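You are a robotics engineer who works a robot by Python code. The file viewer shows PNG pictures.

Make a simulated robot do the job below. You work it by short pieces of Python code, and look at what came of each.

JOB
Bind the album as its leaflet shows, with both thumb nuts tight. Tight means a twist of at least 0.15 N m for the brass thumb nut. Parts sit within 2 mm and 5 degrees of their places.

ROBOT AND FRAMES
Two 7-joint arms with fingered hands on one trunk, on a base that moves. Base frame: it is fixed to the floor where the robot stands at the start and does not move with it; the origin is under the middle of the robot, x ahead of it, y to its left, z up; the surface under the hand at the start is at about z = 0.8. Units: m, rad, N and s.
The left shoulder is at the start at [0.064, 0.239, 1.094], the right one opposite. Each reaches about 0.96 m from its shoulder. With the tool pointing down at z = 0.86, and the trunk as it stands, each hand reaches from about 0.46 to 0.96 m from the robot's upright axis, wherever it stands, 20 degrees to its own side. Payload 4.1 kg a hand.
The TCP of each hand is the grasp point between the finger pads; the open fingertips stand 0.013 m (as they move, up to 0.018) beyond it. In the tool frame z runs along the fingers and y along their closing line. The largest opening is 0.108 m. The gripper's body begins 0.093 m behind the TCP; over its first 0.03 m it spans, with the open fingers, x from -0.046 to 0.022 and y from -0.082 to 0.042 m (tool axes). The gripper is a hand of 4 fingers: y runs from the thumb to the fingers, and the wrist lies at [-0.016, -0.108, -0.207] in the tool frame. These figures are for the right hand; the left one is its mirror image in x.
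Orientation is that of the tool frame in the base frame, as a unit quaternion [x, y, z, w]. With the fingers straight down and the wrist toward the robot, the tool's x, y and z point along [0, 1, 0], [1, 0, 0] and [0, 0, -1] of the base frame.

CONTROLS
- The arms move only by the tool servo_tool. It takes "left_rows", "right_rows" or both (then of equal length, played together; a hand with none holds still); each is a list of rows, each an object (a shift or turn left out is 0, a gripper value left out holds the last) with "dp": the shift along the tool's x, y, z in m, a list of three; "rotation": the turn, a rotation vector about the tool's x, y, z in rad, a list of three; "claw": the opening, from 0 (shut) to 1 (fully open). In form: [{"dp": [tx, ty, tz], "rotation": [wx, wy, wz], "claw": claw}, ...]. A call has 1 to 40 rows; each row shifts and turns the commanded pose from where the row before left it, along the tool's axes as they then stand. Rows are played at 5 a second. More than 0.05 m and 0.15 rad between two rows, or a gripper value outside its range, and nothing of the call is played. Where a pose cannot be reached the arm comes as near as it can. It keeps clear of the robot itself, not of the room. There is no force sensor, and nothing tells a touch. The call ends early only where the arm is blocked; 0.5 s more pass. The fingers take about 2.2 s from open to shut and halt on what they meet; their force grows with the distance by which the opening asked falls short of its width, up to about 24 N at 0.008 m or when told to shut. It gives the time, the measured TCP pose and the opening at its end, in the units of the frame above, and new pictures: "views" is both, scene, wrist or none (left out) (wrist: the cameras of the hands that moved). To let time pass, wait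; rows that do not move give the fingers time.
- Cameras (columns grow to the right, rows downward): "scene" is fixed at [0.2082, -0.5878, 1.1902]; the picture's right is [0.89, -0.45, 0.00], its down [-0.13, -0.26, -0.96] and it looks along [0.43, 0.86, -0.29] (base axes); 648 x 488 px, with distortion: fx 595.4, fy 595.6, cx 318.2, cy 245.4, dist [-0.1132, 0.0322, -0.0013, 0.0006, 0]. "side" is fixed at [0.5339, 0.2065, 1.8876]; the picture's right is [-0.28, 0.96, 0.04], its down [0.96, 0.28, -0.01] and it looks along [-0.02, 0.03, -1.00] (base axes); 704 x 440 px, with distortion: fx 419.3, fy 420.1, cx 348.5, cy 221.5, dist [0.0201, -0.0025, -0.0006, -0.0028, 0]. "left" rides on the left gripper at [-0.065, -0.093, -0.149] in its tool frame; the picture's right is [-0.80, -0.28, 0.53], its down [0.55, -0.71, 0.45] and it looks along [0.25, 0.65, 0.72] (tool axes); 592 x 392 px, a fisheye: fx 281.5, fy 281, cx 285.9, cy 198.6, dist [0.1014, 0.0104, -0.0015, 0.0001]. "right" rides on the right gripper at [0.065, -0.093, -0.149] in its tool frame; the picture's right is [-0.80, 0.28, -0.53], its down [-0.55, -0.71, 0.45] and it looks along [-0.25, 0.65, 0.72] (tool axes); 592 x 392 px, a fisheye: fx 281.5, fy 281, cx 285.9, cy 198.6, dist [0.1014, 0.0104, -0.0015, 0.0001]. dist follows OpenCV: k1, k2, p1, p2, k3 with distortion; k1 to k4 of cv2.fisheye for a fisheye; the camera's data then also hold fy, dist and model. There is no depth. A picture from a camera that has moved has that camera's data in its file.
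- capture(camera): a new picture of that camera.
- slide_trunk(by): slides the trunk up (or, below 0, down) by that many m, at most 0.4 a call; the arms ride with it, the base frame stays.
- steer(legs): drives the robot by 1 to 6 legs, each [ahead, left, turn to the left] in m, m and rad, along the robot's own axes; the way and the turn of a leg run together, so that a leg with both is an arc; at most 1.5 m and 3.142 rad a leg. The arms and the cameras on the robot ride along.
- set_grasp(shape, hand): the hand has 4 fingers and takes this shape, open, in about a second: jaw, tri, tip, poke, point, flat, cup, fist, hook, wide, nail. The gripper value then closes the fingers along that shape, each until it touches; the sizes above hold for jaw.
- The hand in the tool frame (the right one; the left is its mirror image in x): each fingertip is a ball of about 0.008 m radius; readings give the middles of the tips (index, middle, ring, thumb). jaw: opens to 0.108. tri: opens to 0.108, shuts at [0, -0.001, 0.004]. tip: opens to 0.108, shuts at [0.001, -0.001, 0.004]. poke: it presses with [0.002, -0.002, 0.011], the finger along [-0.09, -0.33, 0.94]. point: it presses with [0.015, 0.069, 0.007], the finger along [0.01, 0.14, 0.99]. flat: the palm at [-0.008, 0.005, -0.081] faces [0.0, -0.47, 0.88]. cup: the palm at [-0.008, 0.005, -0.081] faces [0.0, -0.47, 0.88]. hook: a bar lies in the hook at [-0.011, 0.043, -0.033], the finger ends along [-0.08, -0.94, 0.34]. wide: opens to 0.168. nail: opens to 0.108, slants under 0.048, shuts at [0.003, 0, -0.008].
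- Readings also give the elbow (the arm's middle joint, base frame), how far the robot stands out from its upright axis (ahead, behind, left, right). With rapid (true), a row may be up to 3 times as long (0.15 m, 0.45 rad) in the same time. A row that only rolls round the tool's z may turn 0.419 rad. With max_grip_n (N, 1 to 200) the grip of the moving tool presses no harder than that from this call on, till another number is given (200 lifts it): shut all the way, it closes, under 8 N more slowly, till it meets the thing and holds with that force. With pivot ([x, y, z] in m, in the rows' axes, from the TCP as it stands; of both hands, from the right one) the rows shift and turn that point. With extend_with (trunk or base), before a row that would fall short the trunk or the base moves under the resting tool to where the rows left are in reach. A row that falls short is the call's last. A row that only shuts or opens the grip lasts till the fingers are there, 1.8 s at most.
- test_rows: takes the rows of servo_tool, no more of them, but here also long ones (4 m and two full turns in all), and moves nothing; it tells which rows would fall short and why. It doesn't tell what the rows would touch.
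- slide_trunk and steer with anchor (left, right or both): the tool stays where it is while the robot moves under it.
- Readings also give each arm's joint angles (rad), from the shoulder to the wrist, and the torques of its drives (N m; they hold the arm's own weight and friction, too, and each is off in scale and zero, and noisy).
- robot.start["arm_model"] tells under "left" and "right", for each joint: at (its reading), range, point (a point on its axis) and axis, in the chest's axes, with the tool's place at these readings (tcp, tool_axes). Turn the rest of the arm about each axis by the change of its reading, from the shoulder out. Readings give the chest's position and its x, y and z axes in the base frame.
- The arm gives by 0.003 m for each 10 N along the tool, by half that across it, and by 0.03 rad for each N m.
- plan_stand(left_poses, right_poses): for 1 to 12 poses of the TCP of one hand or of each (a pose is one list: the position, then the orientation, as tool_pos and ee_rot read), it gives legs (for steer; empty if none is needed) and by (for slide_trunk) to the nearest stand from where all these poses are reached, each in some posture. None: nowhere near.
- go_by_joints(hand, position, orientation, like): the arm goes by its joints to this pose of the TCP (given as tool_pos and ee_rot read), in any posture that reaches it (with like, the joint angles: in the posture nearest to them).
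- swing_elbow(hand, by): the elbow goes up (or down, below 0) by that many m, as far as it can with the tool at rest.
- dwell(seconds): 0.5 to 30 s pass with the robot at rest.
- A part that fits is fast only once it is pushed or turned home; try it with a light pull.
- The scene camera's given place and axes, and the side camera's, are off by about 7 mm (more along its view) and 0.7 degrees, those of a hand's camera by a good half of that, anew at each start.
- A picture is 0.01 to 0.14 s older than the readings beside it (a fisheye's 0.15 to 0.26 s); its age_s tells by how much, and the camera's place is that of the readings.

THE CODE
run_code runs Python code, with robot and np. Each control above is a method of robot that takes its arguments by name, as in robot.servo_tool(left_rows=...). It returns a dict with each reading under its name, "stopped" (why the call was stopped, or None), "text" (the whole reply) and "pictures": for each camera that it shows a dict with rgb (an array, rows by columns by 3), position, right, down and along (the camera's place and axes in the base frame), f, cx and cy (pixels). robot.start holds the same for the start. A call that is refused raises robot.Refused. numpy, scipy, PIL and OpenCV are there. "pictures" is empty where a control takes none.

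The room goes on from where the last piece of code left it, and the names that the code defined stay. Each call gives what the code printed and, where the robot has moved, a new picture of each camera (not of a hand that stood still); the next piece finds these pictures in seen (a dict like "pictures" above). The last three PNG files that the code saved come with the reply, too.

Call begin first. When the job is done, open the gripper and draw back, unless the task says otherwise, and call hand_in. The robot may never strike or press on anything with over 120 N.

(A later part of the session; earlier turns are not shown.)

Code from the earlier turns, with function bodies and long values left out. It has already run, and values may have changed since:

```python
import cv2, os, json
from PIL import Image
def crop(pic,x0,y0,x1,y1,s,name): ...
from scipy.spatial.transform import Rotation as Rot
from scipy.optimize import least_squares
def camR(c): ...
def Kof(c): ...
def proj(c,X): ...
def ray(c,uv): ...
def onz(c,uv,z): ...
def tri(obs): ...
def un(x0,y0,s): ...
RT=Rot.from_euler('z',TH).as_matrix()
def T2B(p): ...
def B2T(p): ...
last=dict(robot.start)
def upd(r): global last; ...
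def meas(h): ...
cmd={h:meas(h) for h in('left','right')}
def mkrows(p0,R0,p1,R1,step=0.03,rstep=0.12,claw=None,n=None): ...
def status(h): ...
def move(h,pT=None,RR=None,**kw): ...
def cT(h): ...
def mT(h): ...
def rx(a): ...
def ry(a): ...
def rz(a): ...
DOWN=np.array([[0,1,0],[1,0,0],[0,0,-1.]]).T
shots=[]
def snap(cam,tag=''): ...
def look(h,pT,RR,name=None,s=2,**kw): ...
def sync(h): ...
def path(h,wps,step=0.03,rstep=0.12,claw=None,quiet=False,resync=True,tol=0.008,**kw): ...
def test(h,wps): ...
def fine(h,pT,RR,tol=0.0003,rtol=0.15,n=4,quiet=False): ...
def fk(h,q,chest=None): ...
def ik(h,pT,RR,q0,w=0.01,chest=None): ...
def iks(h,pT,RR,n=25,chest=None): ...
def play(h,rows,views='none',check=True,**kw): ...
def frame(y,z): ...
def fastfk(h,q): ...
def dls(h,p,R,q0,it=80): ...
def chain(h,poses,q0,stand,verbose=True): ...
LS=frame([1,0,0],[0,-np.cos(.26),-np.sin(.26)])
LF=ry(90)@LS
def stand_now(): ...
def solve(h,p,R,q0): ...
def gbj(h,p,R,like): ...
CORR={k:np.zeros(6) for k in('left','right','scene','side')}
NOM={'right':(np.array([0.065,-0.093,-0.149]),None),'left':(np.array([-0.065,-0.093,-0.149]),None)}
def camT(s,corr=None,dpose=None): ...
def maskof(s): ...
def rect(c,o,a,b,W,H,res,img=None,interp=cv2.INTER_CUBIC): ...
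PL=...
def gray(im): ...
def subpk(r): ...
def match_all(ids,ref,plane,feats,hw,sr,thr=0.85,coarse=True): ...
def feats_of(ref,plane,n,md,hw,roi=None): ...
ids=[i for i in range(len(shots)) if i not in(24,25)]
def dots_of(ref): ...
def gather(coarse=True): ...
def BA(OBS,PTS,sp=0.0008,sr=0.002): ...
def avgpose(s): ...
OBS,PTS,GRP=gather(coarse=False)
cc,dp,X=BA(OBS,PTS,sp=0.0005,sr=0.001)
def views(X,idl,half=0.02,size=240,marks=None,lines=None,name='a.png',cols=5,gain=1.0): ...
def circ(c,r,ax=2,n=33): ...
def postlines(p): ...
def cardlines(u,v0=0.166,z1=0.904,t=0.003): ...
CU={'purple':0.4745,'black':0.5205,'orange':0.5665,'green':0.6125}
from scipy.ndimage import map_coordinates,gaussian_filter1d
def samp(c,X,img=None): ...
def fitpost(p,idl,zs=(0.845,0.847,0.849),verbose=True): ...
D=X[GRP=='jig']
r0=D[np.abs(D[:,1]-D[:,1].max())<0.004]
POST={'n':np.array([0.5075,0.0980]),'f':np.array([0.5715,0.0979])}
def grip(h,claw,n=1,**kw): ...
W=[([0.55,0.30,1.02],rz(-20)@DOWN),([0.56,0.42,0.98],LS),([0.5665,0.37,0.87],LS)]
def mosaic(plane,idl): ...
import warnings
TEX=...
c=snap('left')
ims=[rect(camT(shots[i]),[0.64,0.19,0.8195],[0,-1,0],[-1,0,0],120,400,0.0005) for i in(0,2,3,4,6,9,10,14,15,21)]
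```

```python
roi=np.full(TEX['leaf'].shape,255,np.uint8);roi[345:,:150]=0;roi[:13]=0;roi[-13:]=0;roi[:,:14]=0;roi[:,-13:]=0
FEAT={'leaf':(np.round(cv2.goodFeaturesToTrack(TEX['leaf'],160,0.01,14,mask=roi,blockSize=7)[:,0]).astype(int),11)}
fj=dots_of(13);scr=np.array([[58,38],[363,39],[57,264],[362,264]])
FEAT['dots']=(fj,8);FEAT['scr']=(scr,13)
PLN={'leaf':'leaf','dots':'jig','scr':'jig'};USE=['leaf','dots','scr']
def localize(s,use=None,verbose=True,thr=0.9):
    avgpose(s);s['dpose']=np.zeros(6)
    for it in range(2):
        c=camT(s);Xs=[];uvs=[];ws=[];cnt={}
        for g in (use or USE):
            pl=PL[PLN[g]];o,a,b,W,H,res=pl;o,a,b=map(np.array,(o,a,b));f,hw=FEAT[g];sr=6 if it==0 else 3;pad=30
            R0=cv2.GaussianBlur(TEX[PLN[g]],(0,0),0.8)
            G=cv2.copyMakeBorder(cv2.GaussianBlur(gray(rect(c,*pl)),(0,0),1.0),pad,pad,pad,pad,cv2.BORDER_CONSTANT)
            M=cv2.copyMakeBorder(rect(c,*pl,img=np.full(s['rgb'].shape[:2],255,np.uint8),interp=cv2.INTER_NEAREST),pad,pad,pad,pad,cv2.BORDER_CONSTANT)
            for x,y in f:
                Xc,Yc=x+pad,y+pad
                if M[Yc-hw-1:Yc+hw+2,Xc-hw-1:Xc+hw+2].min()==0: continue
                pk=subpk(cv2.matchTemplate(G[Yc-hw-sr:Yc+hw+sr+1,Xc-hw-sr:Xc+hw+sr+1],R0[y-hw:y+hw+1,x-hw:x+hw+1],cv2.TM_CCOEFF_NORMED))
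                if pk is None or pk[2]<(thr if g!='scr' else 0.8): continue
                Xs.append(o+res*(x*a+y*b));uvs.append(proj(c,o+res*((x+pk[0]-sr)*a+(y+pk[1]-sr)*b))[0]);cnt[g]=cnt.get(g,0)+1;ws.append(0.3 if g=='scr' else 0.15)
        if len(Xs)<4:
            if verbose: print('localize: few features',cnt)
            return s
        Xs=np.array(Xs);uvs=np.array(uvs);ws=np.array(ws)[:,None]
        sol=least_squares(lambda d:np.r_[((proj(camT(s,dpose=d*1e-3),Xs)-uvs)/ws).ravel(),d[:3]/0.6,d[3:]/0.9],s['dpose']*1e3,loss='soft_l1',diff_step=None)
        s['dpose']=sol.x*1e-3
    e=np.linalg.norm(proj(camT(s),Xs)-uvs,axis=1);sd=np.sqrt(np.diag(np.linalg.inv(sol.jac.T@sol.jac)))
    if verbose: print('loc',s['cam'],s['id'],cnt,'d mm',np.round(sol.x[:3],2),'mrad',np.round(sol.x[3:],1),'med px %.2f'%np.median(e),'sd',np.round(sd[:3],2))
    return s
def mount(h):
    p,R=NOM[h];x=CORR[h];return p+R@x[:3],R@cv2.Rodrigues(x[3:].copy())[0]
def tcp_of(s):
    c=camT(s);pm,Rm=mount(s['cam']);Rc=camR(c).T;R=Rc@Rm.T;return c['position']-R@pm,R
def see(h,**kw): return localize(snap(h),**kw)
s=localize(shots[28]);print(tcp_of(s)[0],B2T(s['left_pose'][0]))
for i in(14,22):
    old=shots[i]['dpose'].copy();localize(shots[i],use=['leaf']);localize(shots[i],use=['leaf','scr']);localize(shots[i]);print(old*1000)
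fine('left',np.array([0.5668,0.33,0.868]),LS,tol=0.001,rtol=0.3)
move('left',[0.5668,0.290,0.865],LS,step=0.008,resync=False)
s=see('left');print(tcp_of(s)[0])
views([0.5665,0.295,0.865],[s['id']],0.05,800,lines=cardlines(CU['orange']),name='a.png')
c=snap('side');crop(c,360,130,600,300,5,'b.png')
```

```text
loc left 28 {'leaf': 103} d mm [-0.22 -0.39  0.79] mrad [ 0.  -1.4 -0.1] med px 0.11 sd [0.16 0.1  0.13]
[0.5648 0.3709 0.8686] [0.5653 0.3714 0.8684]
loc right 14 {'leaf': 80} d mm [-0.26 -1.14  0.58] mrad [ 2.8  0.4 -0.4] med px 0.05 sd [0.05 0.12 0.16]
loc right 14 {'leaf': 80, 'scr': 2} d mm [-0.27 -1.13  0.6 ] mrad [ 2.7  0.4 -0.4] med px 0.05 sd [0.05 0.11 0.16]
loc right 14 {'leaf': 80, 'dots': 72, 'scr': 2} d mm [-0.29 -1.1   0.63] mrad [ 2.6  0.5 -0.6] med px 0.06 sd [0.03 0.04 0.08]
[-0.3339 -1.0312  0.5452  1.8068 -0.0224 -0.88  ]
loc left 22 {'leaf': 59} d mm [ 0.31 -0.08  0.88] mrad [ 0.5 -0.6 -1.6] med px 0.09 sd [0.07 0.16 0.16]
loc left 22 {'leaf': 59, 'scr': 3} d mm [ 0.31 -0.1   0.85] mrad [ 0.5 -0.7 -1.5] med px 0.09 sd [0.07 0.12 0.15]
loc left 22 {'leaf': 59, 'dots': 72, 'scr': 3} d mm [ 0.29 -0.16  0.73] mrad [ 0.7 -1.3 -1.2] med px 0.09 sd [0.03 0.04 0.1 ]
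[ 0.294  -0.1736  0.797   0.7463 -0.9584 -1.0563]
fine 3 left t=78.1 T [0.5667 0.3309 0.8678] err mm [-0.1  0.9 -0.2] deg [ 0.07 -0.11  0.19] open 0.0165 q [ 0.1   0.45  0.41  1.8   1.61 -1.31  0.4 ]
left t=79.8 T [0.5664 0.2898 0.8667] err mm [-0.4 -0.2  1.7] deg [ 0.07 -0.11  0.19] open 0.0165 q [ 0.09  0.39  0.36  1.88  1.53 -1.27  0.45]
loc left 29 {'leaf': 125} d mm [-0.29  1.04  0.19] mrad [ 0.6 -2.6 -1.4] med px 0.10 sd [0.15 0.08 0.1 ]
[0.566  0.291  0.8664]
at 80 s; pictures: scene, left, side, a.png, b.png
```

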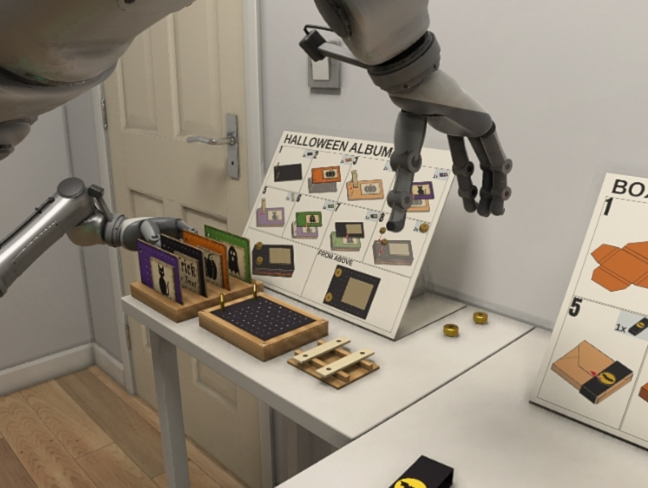

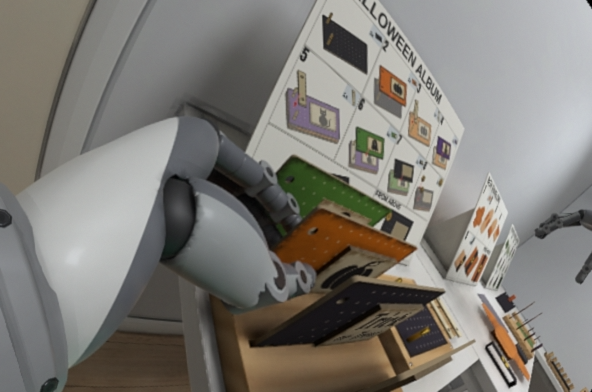

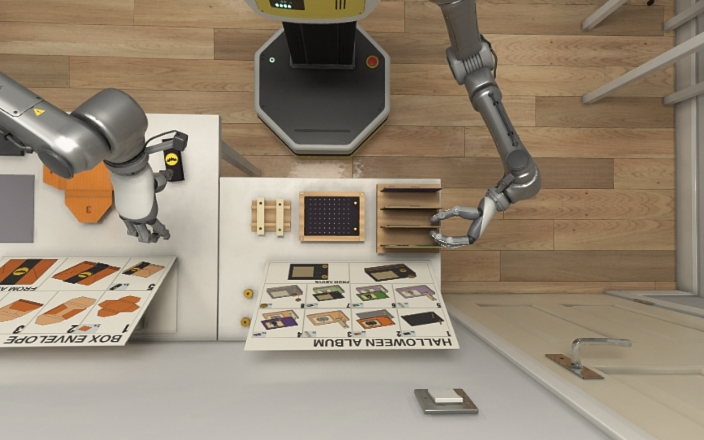

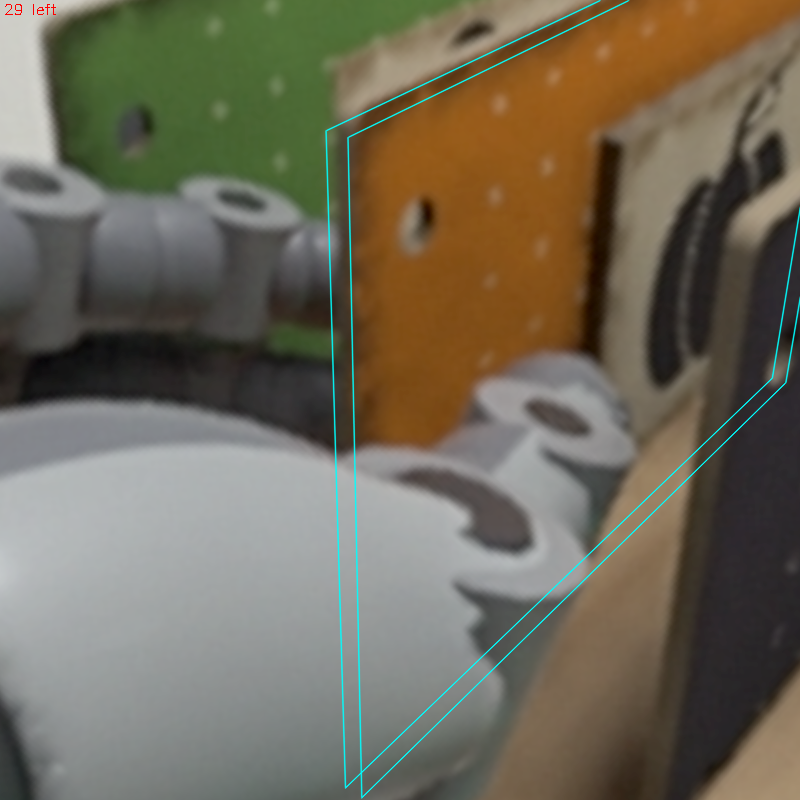

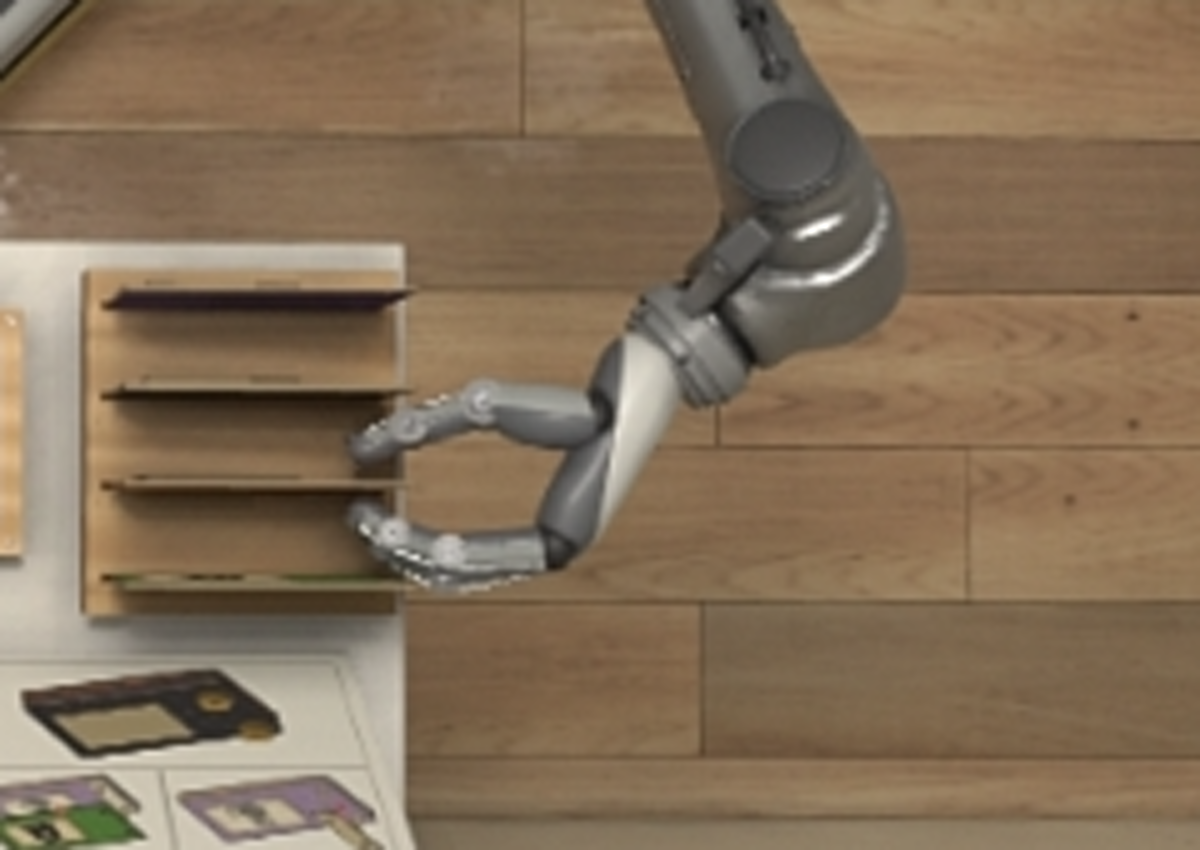

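```python
def rel(h,d=(0,0,0),w=(0,0,0),n=None,step=0.005,claw=None,quiet=False,about=None,**kw):
    """shift d (table frame) and turn w (deg, table frame rotvec, about point 'about') from the commanded pose"""
    p,R=cT(h);D=Rot.from_rotvec(np.radians(w)).as_matrix();p1=p+np.array(d,float)
    if about is not None: p1=p1+(D-np.eye(3))@(p-np.array(about))
    rows=mkrows(T2B(p),RT@R,T2B(p1),RT@D@R,step,0.06,claw,n)
    r=play(h,rows,**kw);cmd[h]=(T2B(p1),RT@D@R)
    if not quiet: status(h)
    return r
rel('left',[0.0006,0,0])
grip('left',0.0,1,max_grip_n=14);grip('left',0.0,3)
rel('left',[0,0,0.03],step=0.004)
print(last['left_fingertips'])
s=see('left');print(tcp_of(s)[0]);crop(s,150,100,500,392,3,'a.png')
c=snap('scene');crop(c,110,170,330,340,5,'b.png')
```

```text
left t=80.1 T [0.5666 0.2913 0.8659] err mm [-0.8  1.3  0.9] deg [ 0.07 -0.11  0.19] open 0.0165 q [ 0.09  0.39  0.36  1.87  1.53 -1.27  0.45]
left open 0.0001 tips [[-8.6, 6.9, 4.9], [9.6, 7.7, 5.2], [27.6, 9.0, 1.2], [-0.8, -8.1, 3.0]]
left open 0.0001 tips [[-8.6, 6.2, 4.2], [10.3, 7.2, 5.1], [27.3, 8.1, 0.0], [-1.1, -6.6, 2.8]]
left t=84.6 T [0.5668 0.2899 0.8935] err mm [-0.6 -0.1 -1.5] deg [ 0.26 -0.36  0.15] open 0.0001 q [ 0.1   0.41  0.36  1.93  1.52 -1.28  0.52]
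[[-0.0086, 0.0062, 0.0042], [0.0097, 0.0078, 0.0037], [0.0273, 0.0081, 0.0], [-0.0004, -0.0068, 0.0024]]
loc left 31 {'leaf': 129, 'scr': 1} d mm [-0.05  0.86  1.02] mrad [-1.1 -0.2 -0.7] med px 0.09 sd [0.13 0.07 0.1 ]
[0.567  0.2905 0.8951]
at 85 s; pictures: scene, left, side, a.png, b.png
```

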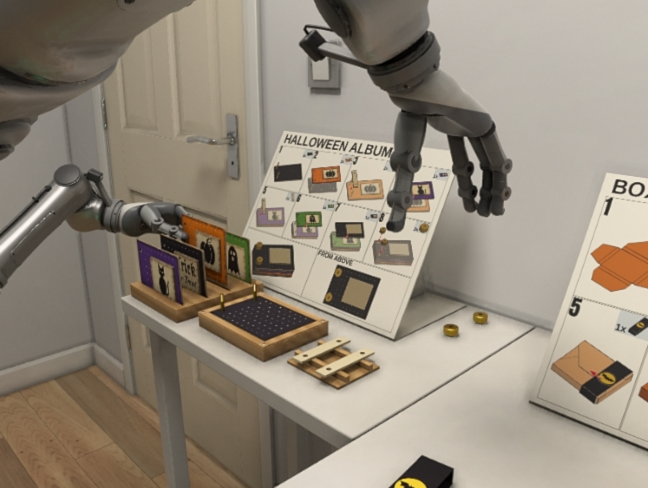

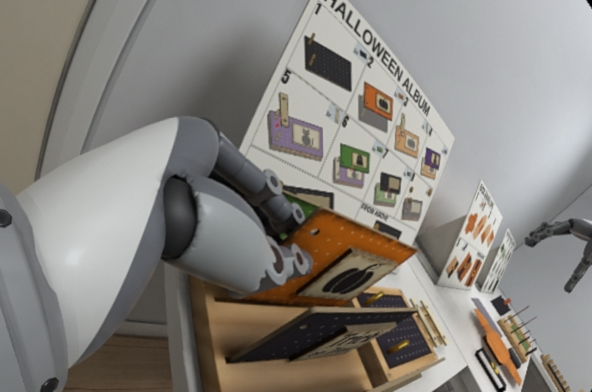

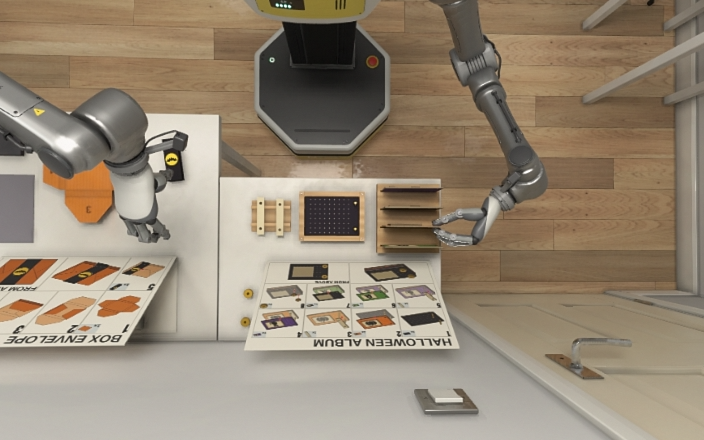

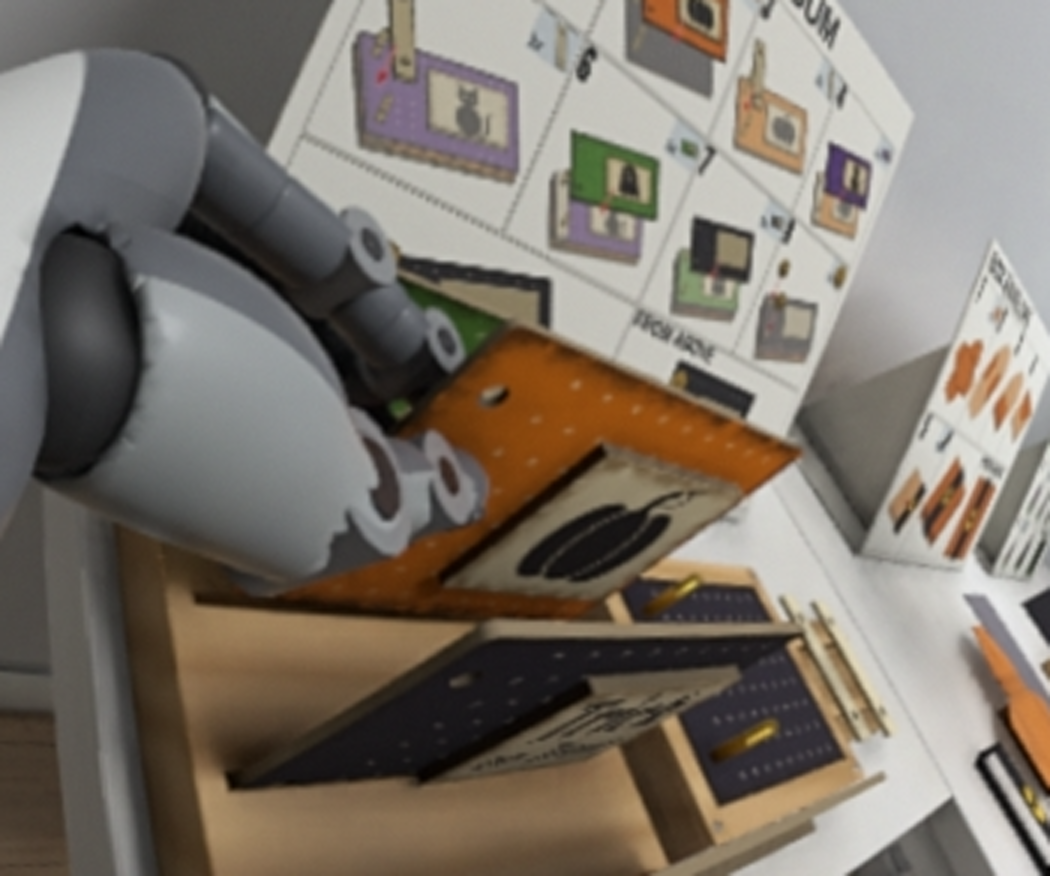

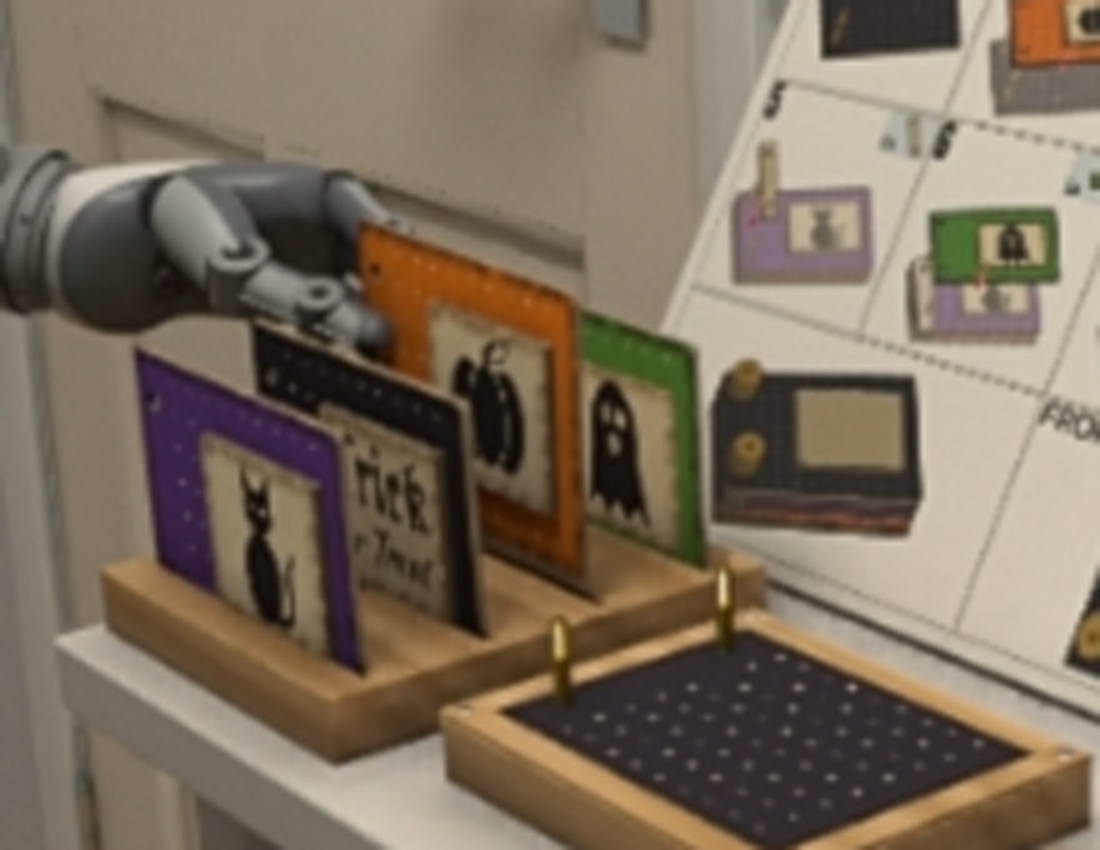

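```python
rel('left',[0,0,0.105],step=0.015)
W=[([0.555,0.22,1.0],ry(45)@LS),([0.552,0.10,0.985],LF)]
print(test('left',W))
path('left',W,step=0.02,rstep=0.08,resync=False)
print(B2T(last['left_elbow']))
upd(robot.dwell(seconds=0.5))
s=see('left');print(tcp_of(s)[0]);crop(s,0,0,592,392,2,'a.png')
r=upd(robot.set_grasp(shape='tri',hand='right'));print(r['right_fingertips'],r['right_opening'])
s=see('right');crop(s,0,0,592,392,2,'b.png')
```

```text
left t=86.5 T [0.5667 0.29   1.0017] err mm [-0.7 -0.   1.7] deg [ 0.28 -0.24  0.06] open 0.0001 q [ 0.18  0.51  0.4   2.08  1.52 -1.31  0.8 ]
every row is in reach
left fingertips at the last pose, as now bent (base frame): [[0.51, 0.25, 0.977], [0.492, 0.25, 0.977], [0.474, 0.253, 0.977], [0.502, 0.251, 0.991]]
left t=91.8 T [0.5536 0.1011 0.9855] err mm [1.6 1.1 0.5] deg [-0.09 -0.31  0.34] open 0.0001 q [ 0.58  0.62 -0.16  1.94  1.75 -1.72  2.34]
[0.3108 0.4337 0.9342]
loc left 33 {'leaf': 65, 'dots': 51} d mm [-0.44  0.   -0.99] mrad [-2.5 -0.9  3.2] med px 0.11 sd [0.06 0.05 0.05]
[0.5535 0.101  0.9837]
[[0.0107, 0.0616, 0.0045], [-0.0094, 0.0619, 0.0033], [-0.0271, -0.0087, -0.0537], [-0.0066, -0.0606, 0.0019]] 0.1055
loc right 34 {'leaf': 55, 'dots': 6} d mm [ 0.36  0.3  -0.13] mrad [-0.3 -0.8  0.3] med px 0.05 sd [0.3  0.14 0.21]
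at 93 s; pictures: scene, left, side, a.png, b.png
```

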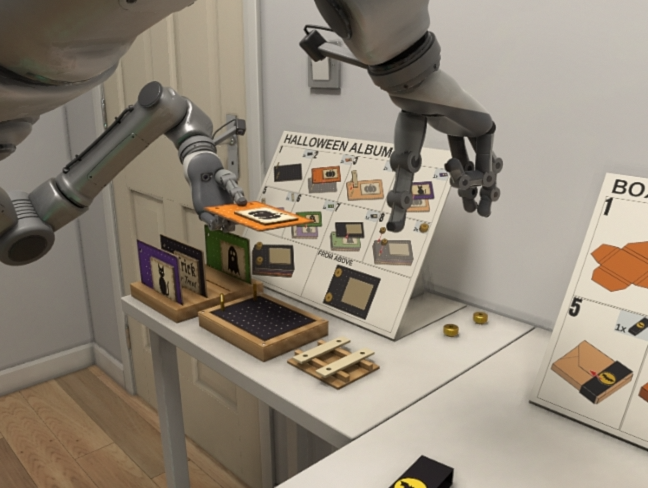

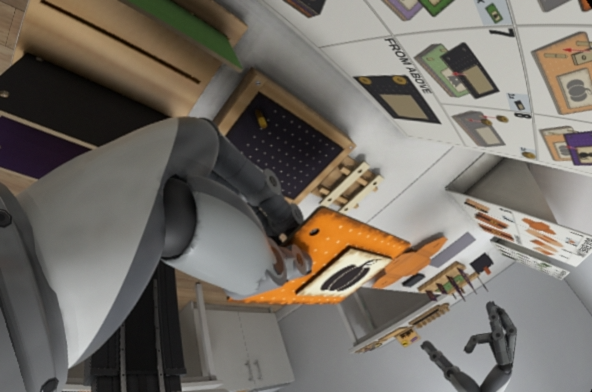

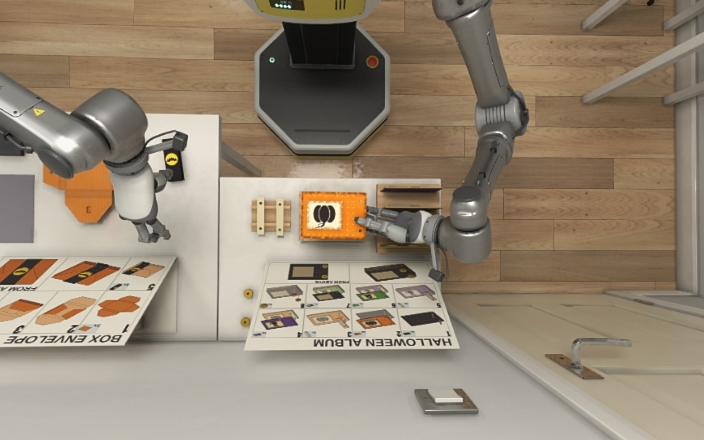

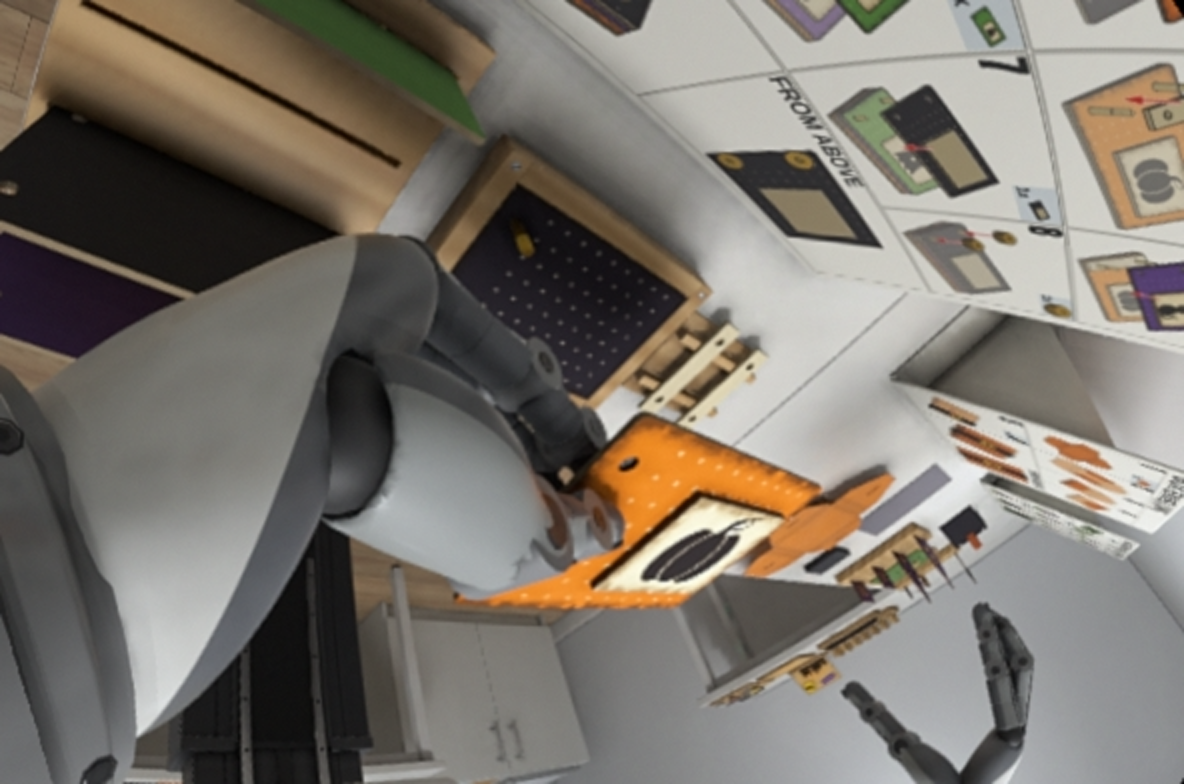

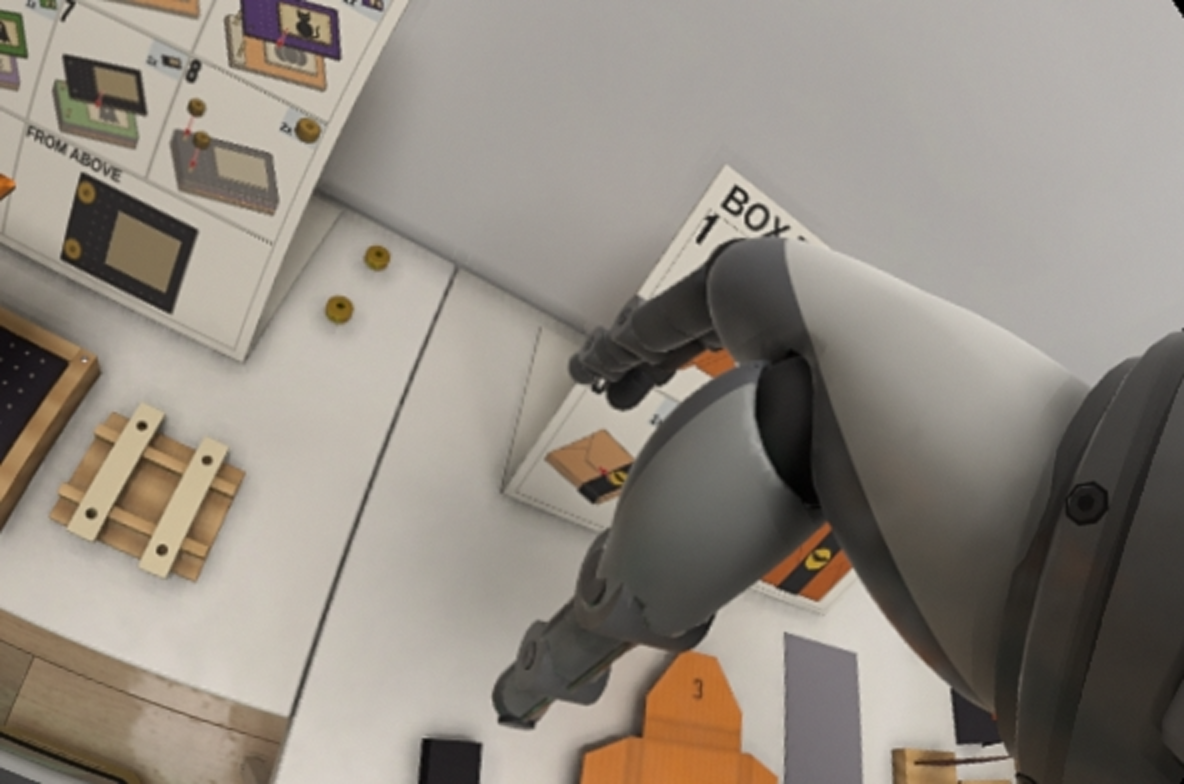

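```python
r=upd(robot.set_grasp(shape='jaw',hand='right'))
path('right',[([0.54,-0.10,1.05],DOWN),([0.54,0.03,1.035],DOWN)])
upd(robot.dwell(seconds=0.5))
sr_=see('right');sl_=see('left');print(tcp_of(sr_)[0],tcp_of(sl_)[0])
crop(sr_,0,0,592,392,2,'a.png')
card=(np.array([0.5415,0.046,0.985]),np.eye(3))
def cardrect(c,card,res=0.00025,mg=0.01):
    p,R=card;return rect(c,p+R@[0.05+mg,0.07+mg,0],-R[:,1],-R[:,0],int(round((0.14+2*mg)/res)),int(round((0.1+2*mg)/res)),res)
Image.fromarray(np.hstack([cardrect(camT(s),card) for s in(sr_,sl_)])).save('b.png')
```

```text
right t=97.1 T [0.5406 0.0342 1.035 ] err mm [0.6 4.2 0. ] deg [-0.16  0.02  0.08] open 0.1058 q [ 1.86  0.66 -1.46  1.89 -1.9   1.42 -1.47]
loc right 35 {'leaf': 97, 'dots': 28, 'scr': 1} d mm [ 1.03 -0.11 -0.59] mrad [ 1.6 -1.6 -1.4] med px 0.07 sd [0.11 0.09 0.11]
loc left 36 {'leaf': 65, 'dots': 53} d mm [ 0.77  1.69 -0.22] mrad [-1.9 -0.1  1.3] med px 0.10 sd [0.06 0.05 0.05]
[0.539  0.0335 1.0352] [0.5531 0.1024 0.9836]
at 98 s; pictures: scene, right, left, side, a.png, b.png
```

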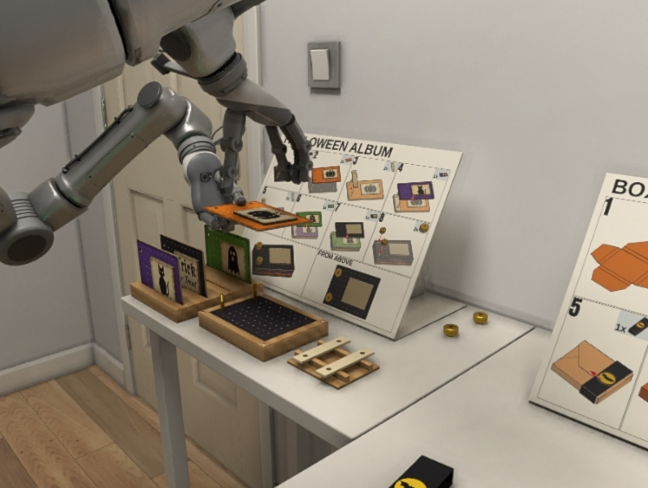

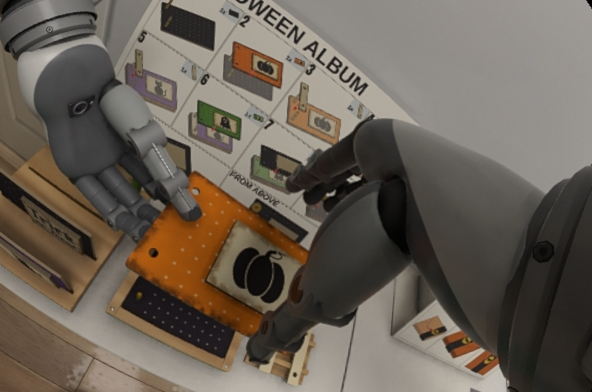

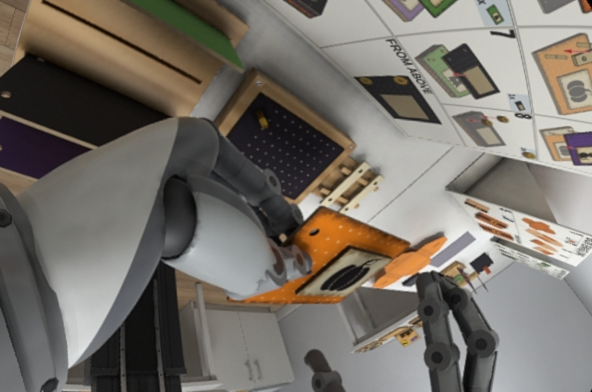

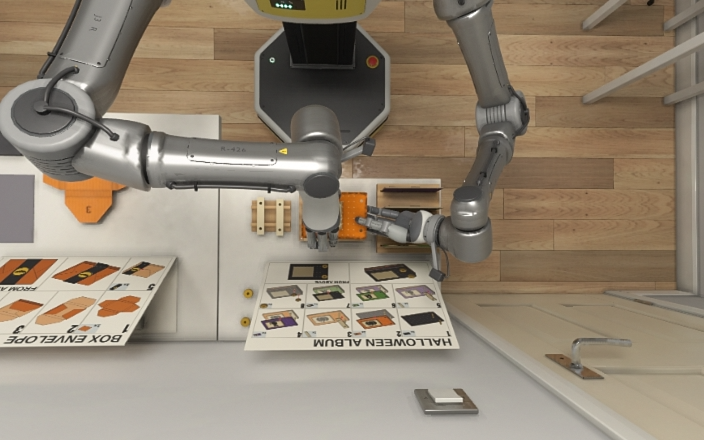

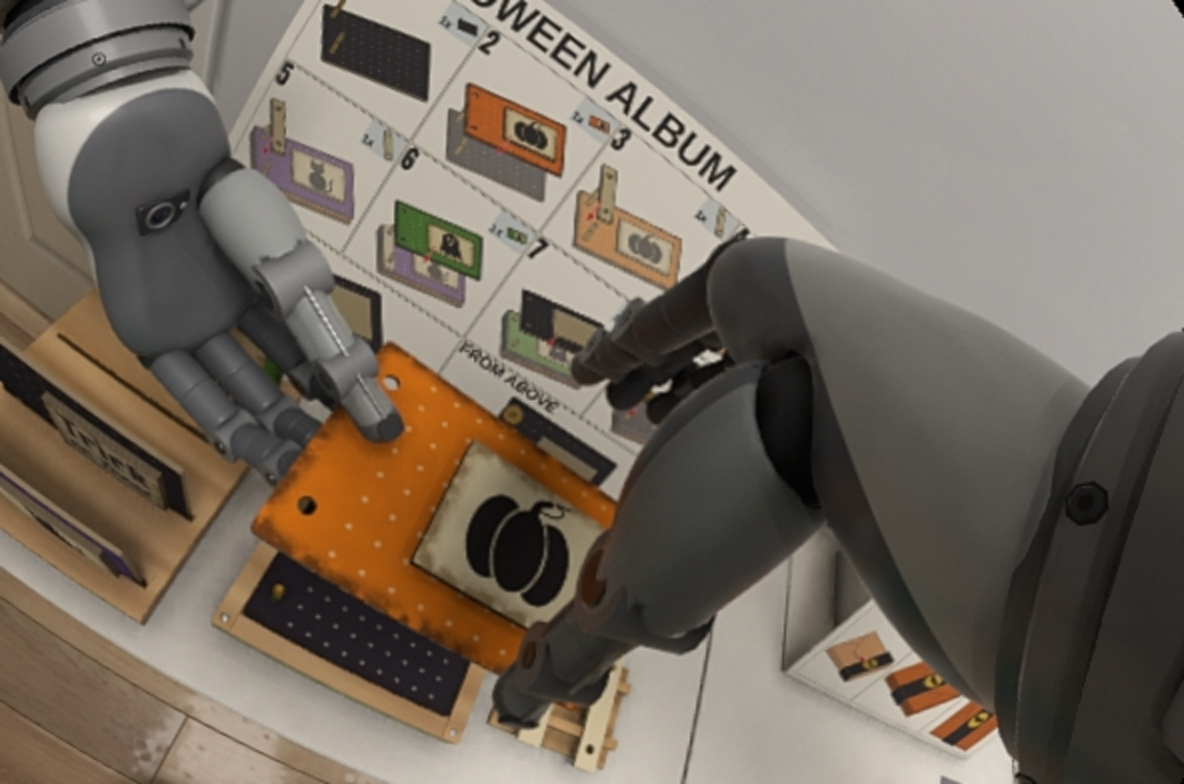

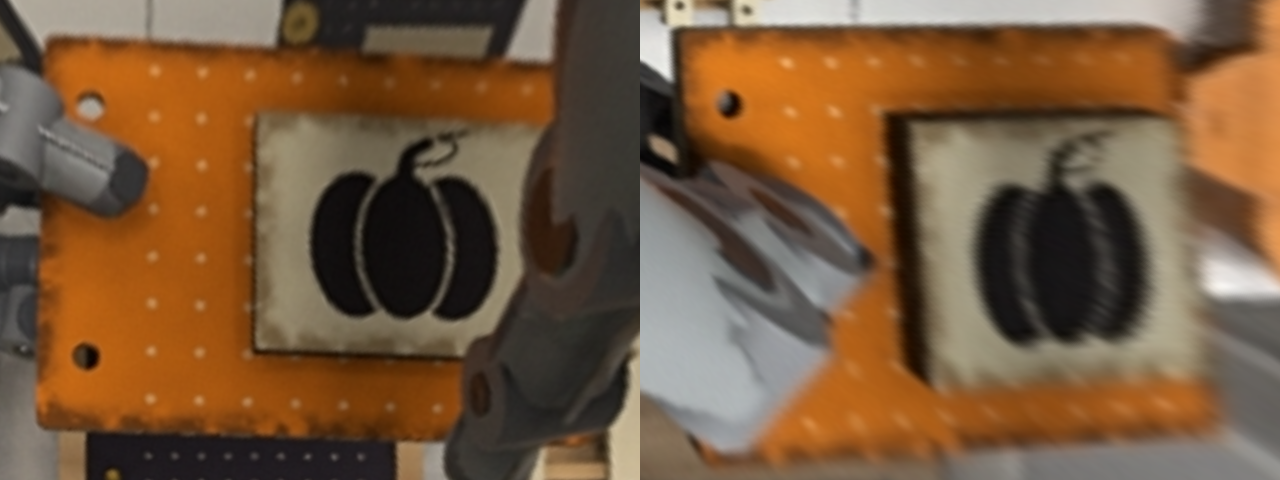

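```python
DOTS=np.array([[x,y,0] for x in np.arange(-0.042,0.0421,0.012) for y in 0.042-0.012*np.arange(9) if (abs(x)>0.04 or y>0.025)])
HOLES=np.array([[-0.032,0.058,0],[0.032,0.058,0]])
def c2w(card,X): return card[0]+np.atleast_2d(X)@card[1].T
def finddots(c,card,win):
    res=0.00025;im=cardrect(c,card,res).astype(np.float32);G=im[...,2]*0.6+im[...,1]*0.4
    D=cv2.GaussianBlur(G,(0,0),2.5)-cv2.GaussianBlur(G,(0,0),7)
    bg=cv2.medianBlur(im.astype(np.uint8),25).astype(float)
    cc_=np.median(bg[100:380,130:215].reshape(-1,3),0);cc_/=np.linalg.norm(cc_)
    out=[];w=int(win/res)
    for k,d in enumerate(DOTS):
        x=int(round((0.08-d[1])/res));y=int(round((0.06-d[0])/res))
        pk=subpk(D[y-w:y+w+1,x-w:x+w+1].copy())
        if pk is None or pk[2]<3: continue
        xx=x-w+pk[0];yy=y-w+pk[1];b=bg[int(yy),int(xx)]
        if b@cc_/max(np.linalg.norm(b),1)<0.985: continue
        t=np.linspace(0,6.28,16);ring=D[(yy+13*np.sin(t)).astype(int),(xx+13*np.cos(t)).astype(int)]
        if ring.max()>0.45*pk[2]: continue
        out.append((k,proj(c,c2w(card,[0.06-yy*res,0.08-xx*res,0]))[0]))
    return out
def fitcard(cams,card,wins=(0.005,0.003,0.002,0.0015),verbose=True):
    for win in wins:
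        obs=[finddots(c,card,win) for c in cams];use=[(c,o) for c,o in zip(cams,obs) if len(o)]
        def mk(x): return (card[0]+x[:3]*1e-3,cv2.Rodrigues(x[3:]*1e-2)[0]@card[1])
        def f(x): return np.r_[np.concatenate([(proj(c,c2w(mk(x),DOTS[[k for k,_ in o]]))-np.array([u for _,u in o])).ravel() for c,o in use])/0.15,x/10]
        s=least_squares(f,np.zeros(6),loss='soft_l1');s=least_squares(f,s.x,loss='cauchy',f_scale=1.5);card=mk(s.x)
    e=np.linalg.norm(s.fun[:-6].reshape(-1,2),axis=1)*0.15;sd=np.sqrt(np.diag(np.linalg.inv(s.jac.T@s.jac)))
    if verbose: print('card',card[0],'rot deg',np.round(np.degrees(Rot.from_matrix(card[1]).as_rotvec()),2),'n',[len(o) for o in obs],'med px %.2f'%np.median(e),'sd',np.round(sd[:3],2))
    return card
def rim(c,center,ax,ay,r0=0.0033,span=0.0016,n=36):
    t=np.linspace(0,2*np.pi,n,endpoint=False);rs=np.arange(r0-span,r0+span,0.00005);pts=[]
    for a in t:
        d=np.cos(a)*ax+np.sin(a)*ay;pr=samp(c,center+rs[:,None]*d);out=pr[-6:].mean(0)
        g=np.linalg.norm(pr-out,axis=1);lv=0.5*g[:len(g)//2].max()
        k=np.nonzero(g>lv)[0]
        if len(k)==0 or k[-1]==len(g)-1: continue
        k=k[-1];r=rs[k]+0.00005*(g[k]-lv)/(g[k]-g[k+1]);pts.append([r*np.cos(a),r*np.sin(a)])
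    pts=np.array(pts)*1000;s=least_squares(lambda x:np.linalg.norm(pts-x[:2],axis=1)-x[2],[0,0,r0*1000],loss='cauchy',f_scale=0.1)
    return s.x,np.median(np.abs(s.fun))
def showcard(cams,card,name):
    ims=[]
    for c in cams:
        im=np.ascontiguousarray(cardrect(c,card));f=lambda X:np.round(np.c_[0.08-X[:,1],0.06-X[:,0]]/0.00025*16).astype(np.int32)
        for p in f(DOTS): cv2.circle(im,tuple(p),9*16,(0,255,255),1,cv2.LINE_AA,4)
        for p in f(HOLES): cv2.circle(im,tuple(p),18*16,(0,255,255),1,cv2.LINE_AA,4)
        cv2.polylines(im,[f(np.array([[.05,.07],[.05,-.07],[-.05,-.07],[-.05,.07]]))],True,(0,255,255),1,cv2.LINE_AA,4);ims.append(im)
    Image.fromarray(np.hstack(ims)).save(name)
card=(np.array([0.541,0.047,0.981]),rx(3.5))
cR,cL=camT(sr_),camT(sl_)
card=fitcard([cR],card);fitcard([cL],card);card=fitcard([cR,cL],card)
for h_ in HOLES: print(rim(cR,c2w(card,h_)[0],card[1][:,0],card[1][:,1]))
print(rim(cL,c2w(card,HOLES[1])[0],card[1][:,0],card[1][:,1]))
showcard([cR,cL],card,'a.png')
```

```text
card [0.542  0.046  0.9842] rot deg [ 2.78  3.05 -1.  ] n [28] med px 0.09 sd [0.09 0.04 0.19]
card [0.5423 0.0465 0.9844] rot deg [ 2.58  3.17 -1.11] n [23] med px 0.13 sd [0.1  0.18 0.09]
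card [0.5421 0.046  0.9841] rot deg [ 2.56  3.14 -1.05] n [28, 22] med px 0.12 sd [0.03 0.03 0.04]
(array([0.0538, 0.1095, 3.2977]), np.float64(0.06909627985816846))
(array([0.2747, 0.0416, 3.5544]), np.float64(0.10343450204875171))
(array([0.1178, 0.1168, 3.1678]), np.float64(0.06452141042423087))
at 98 s; pictures: a.png
```

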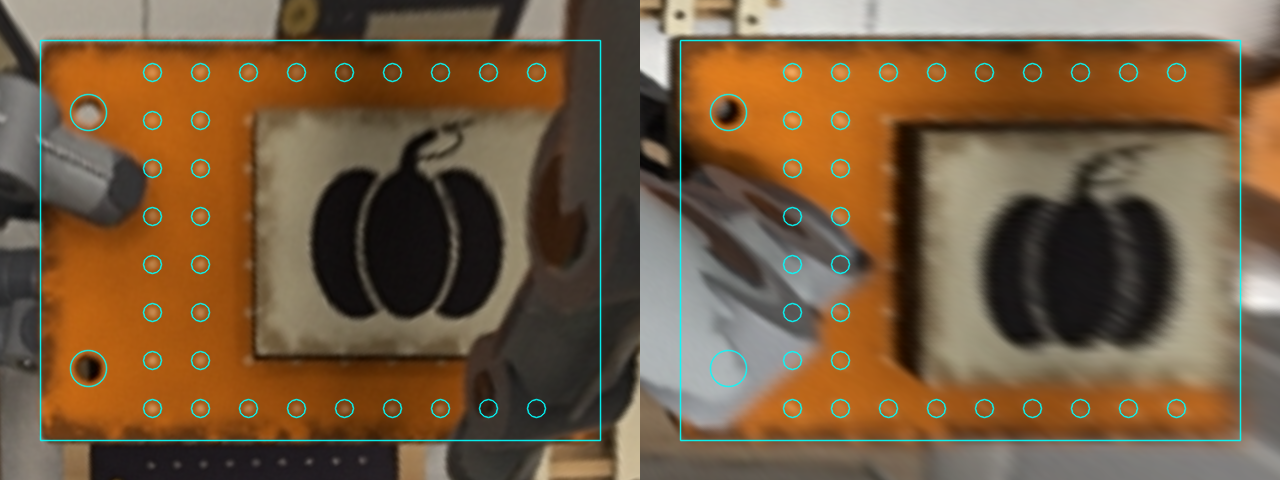

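```python
def rv(R): return np.degrees(Rot.from_matrix(R).as_rotvec())
def carry(card,T0,T1):
    D=T1[1]@T0[1].T;return (T1[0]+D@(card[0]-T0[0]),D@card[1])
def level_left(card,sl):
    T0=tcp_of(sl);rel('left',(0,0,0),-rv(card[1]),about=card[0],n=4);upd(robot.dwell(seconds=0.5))
    sl=see('left');sr=see('right');card=carry(card,T0,tcp_of(sl))
    return fitcard([camT(sr),camT(sl)],card),sl,sr
card,sl_,sr_=level_left(card,sl_)
def goal_right(card,dz=0.0): return c2w(card,[-0.0005,0.010,0.0013+dz])[0],card[1]@DOWN
def vmove(h,s,p,R,step=0.008,**kw):
    """move so that the vision-measured tcp (shot s) goes to p,R"""
    p0,R0=tcp_of(s);return rel(h,p-p0,rv(R@R0.T),step=step,**kw)
p,R=goal_right(card,0.016);vmove('right',sr_,p,R,claw=1.0);upd(robot.dwell(seconds=0.5))
sr_=see('right');sl_=see('left');card=fitcard([camT(sr_),camT(sl_)],card)
p,R=goal_right(card,0.016);print('right off',(tcp_of(sr_)[0]-p)*1000,rv(tcp_of(sr_)[1]@R.T),last['right_fingertips'])
def tipsW(s,T=None):
    p,R=T or tcp_of(s);return p+s[s['cam']+'_tips']@R.T
print((tipsW(sr_)-card[0])@card[1]*1000)
views(card[0],[sr_['id'],sl_['id']],0.08,600,marks=tipsW(sr_),name='a.png')
```

```text
left t=99.7 T [0.5513 0.1017 0.9836] err mm [0.3 1.5 0.5] deg [-0.19  0.3   0.17] open 0.0001 q [ 0.54  0.61 -0.14  1.97  1.73 -1.68  2.3 ]
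loc left 37 {'leaf': 71, 'dots': 43} d mm [ 0.35  0.66 -0.55] mrad [-3.3 -2.1  2.8] med px 0.10 sd [0.06 0.05 0.05]
loc right 38 {'leaf': 97, 'dots': 27, 'scr': 1} d mm [-0.15 -0.39 -0.03] mrad [ 1.7 -1.6 -1.2] med px 0.06 sd [0.11 0.08 0.11]
card [0.5417 0.0454 0.9845] rot deg [0.37 0.34 0.06] n [28, 15] med px 0.10 sd [0.03 0.03 0.06]
right t=101.7 T [0.5399 0.0556 1.0017] err mm [-1.9  3.9  0.2] deg [-0.32  0.01 -0.04] open 0.1058 q [ 1.82  0.58 -1.48  1.85 -1.96  1.4  -1.43]
loc right 39 {'leaf': 78, 'dots': 25, 'scr': 1} d mm [-0.73 -0.26 -0.4 ] mrad [ 0.5 -0.3 -0.3] med px 0.06 sd [0.07 0.07 0.09]
loc left 40 {'leaf': 71, 'dots': 44} d mm [ 0.16  0.16 -0.53] mrad [-1.7 -1.7  1.8] med px 0.08 sd [0.06 0.05 0.05]
card [0.5413 0.0449 0.9845] rot deg [0.45 0.21 0.12] n [23, 4] med px 0.13 sd [0.05 0.04 0.08]
right off [-1.1898  0.8772 -0.7165] [-0.057  -0.0025 -0.0717] [[0.0092, 0.0609, 0.0042], [-0.0094, 0.0619, 0.0033], [-0.0266, 0.0616, -0.0002], [-0.0066, -0.0606, 0.0019]]
[[ 59.2264  19.9935  12.3662]
 [ 60.2031   1.3932  13.2847]
 [ 59.8813 -15.803   16.8017]
 [-62.2934   4.3483  14.6756]]
at 102 s; pictures: scene, right, left, side, a.png
```

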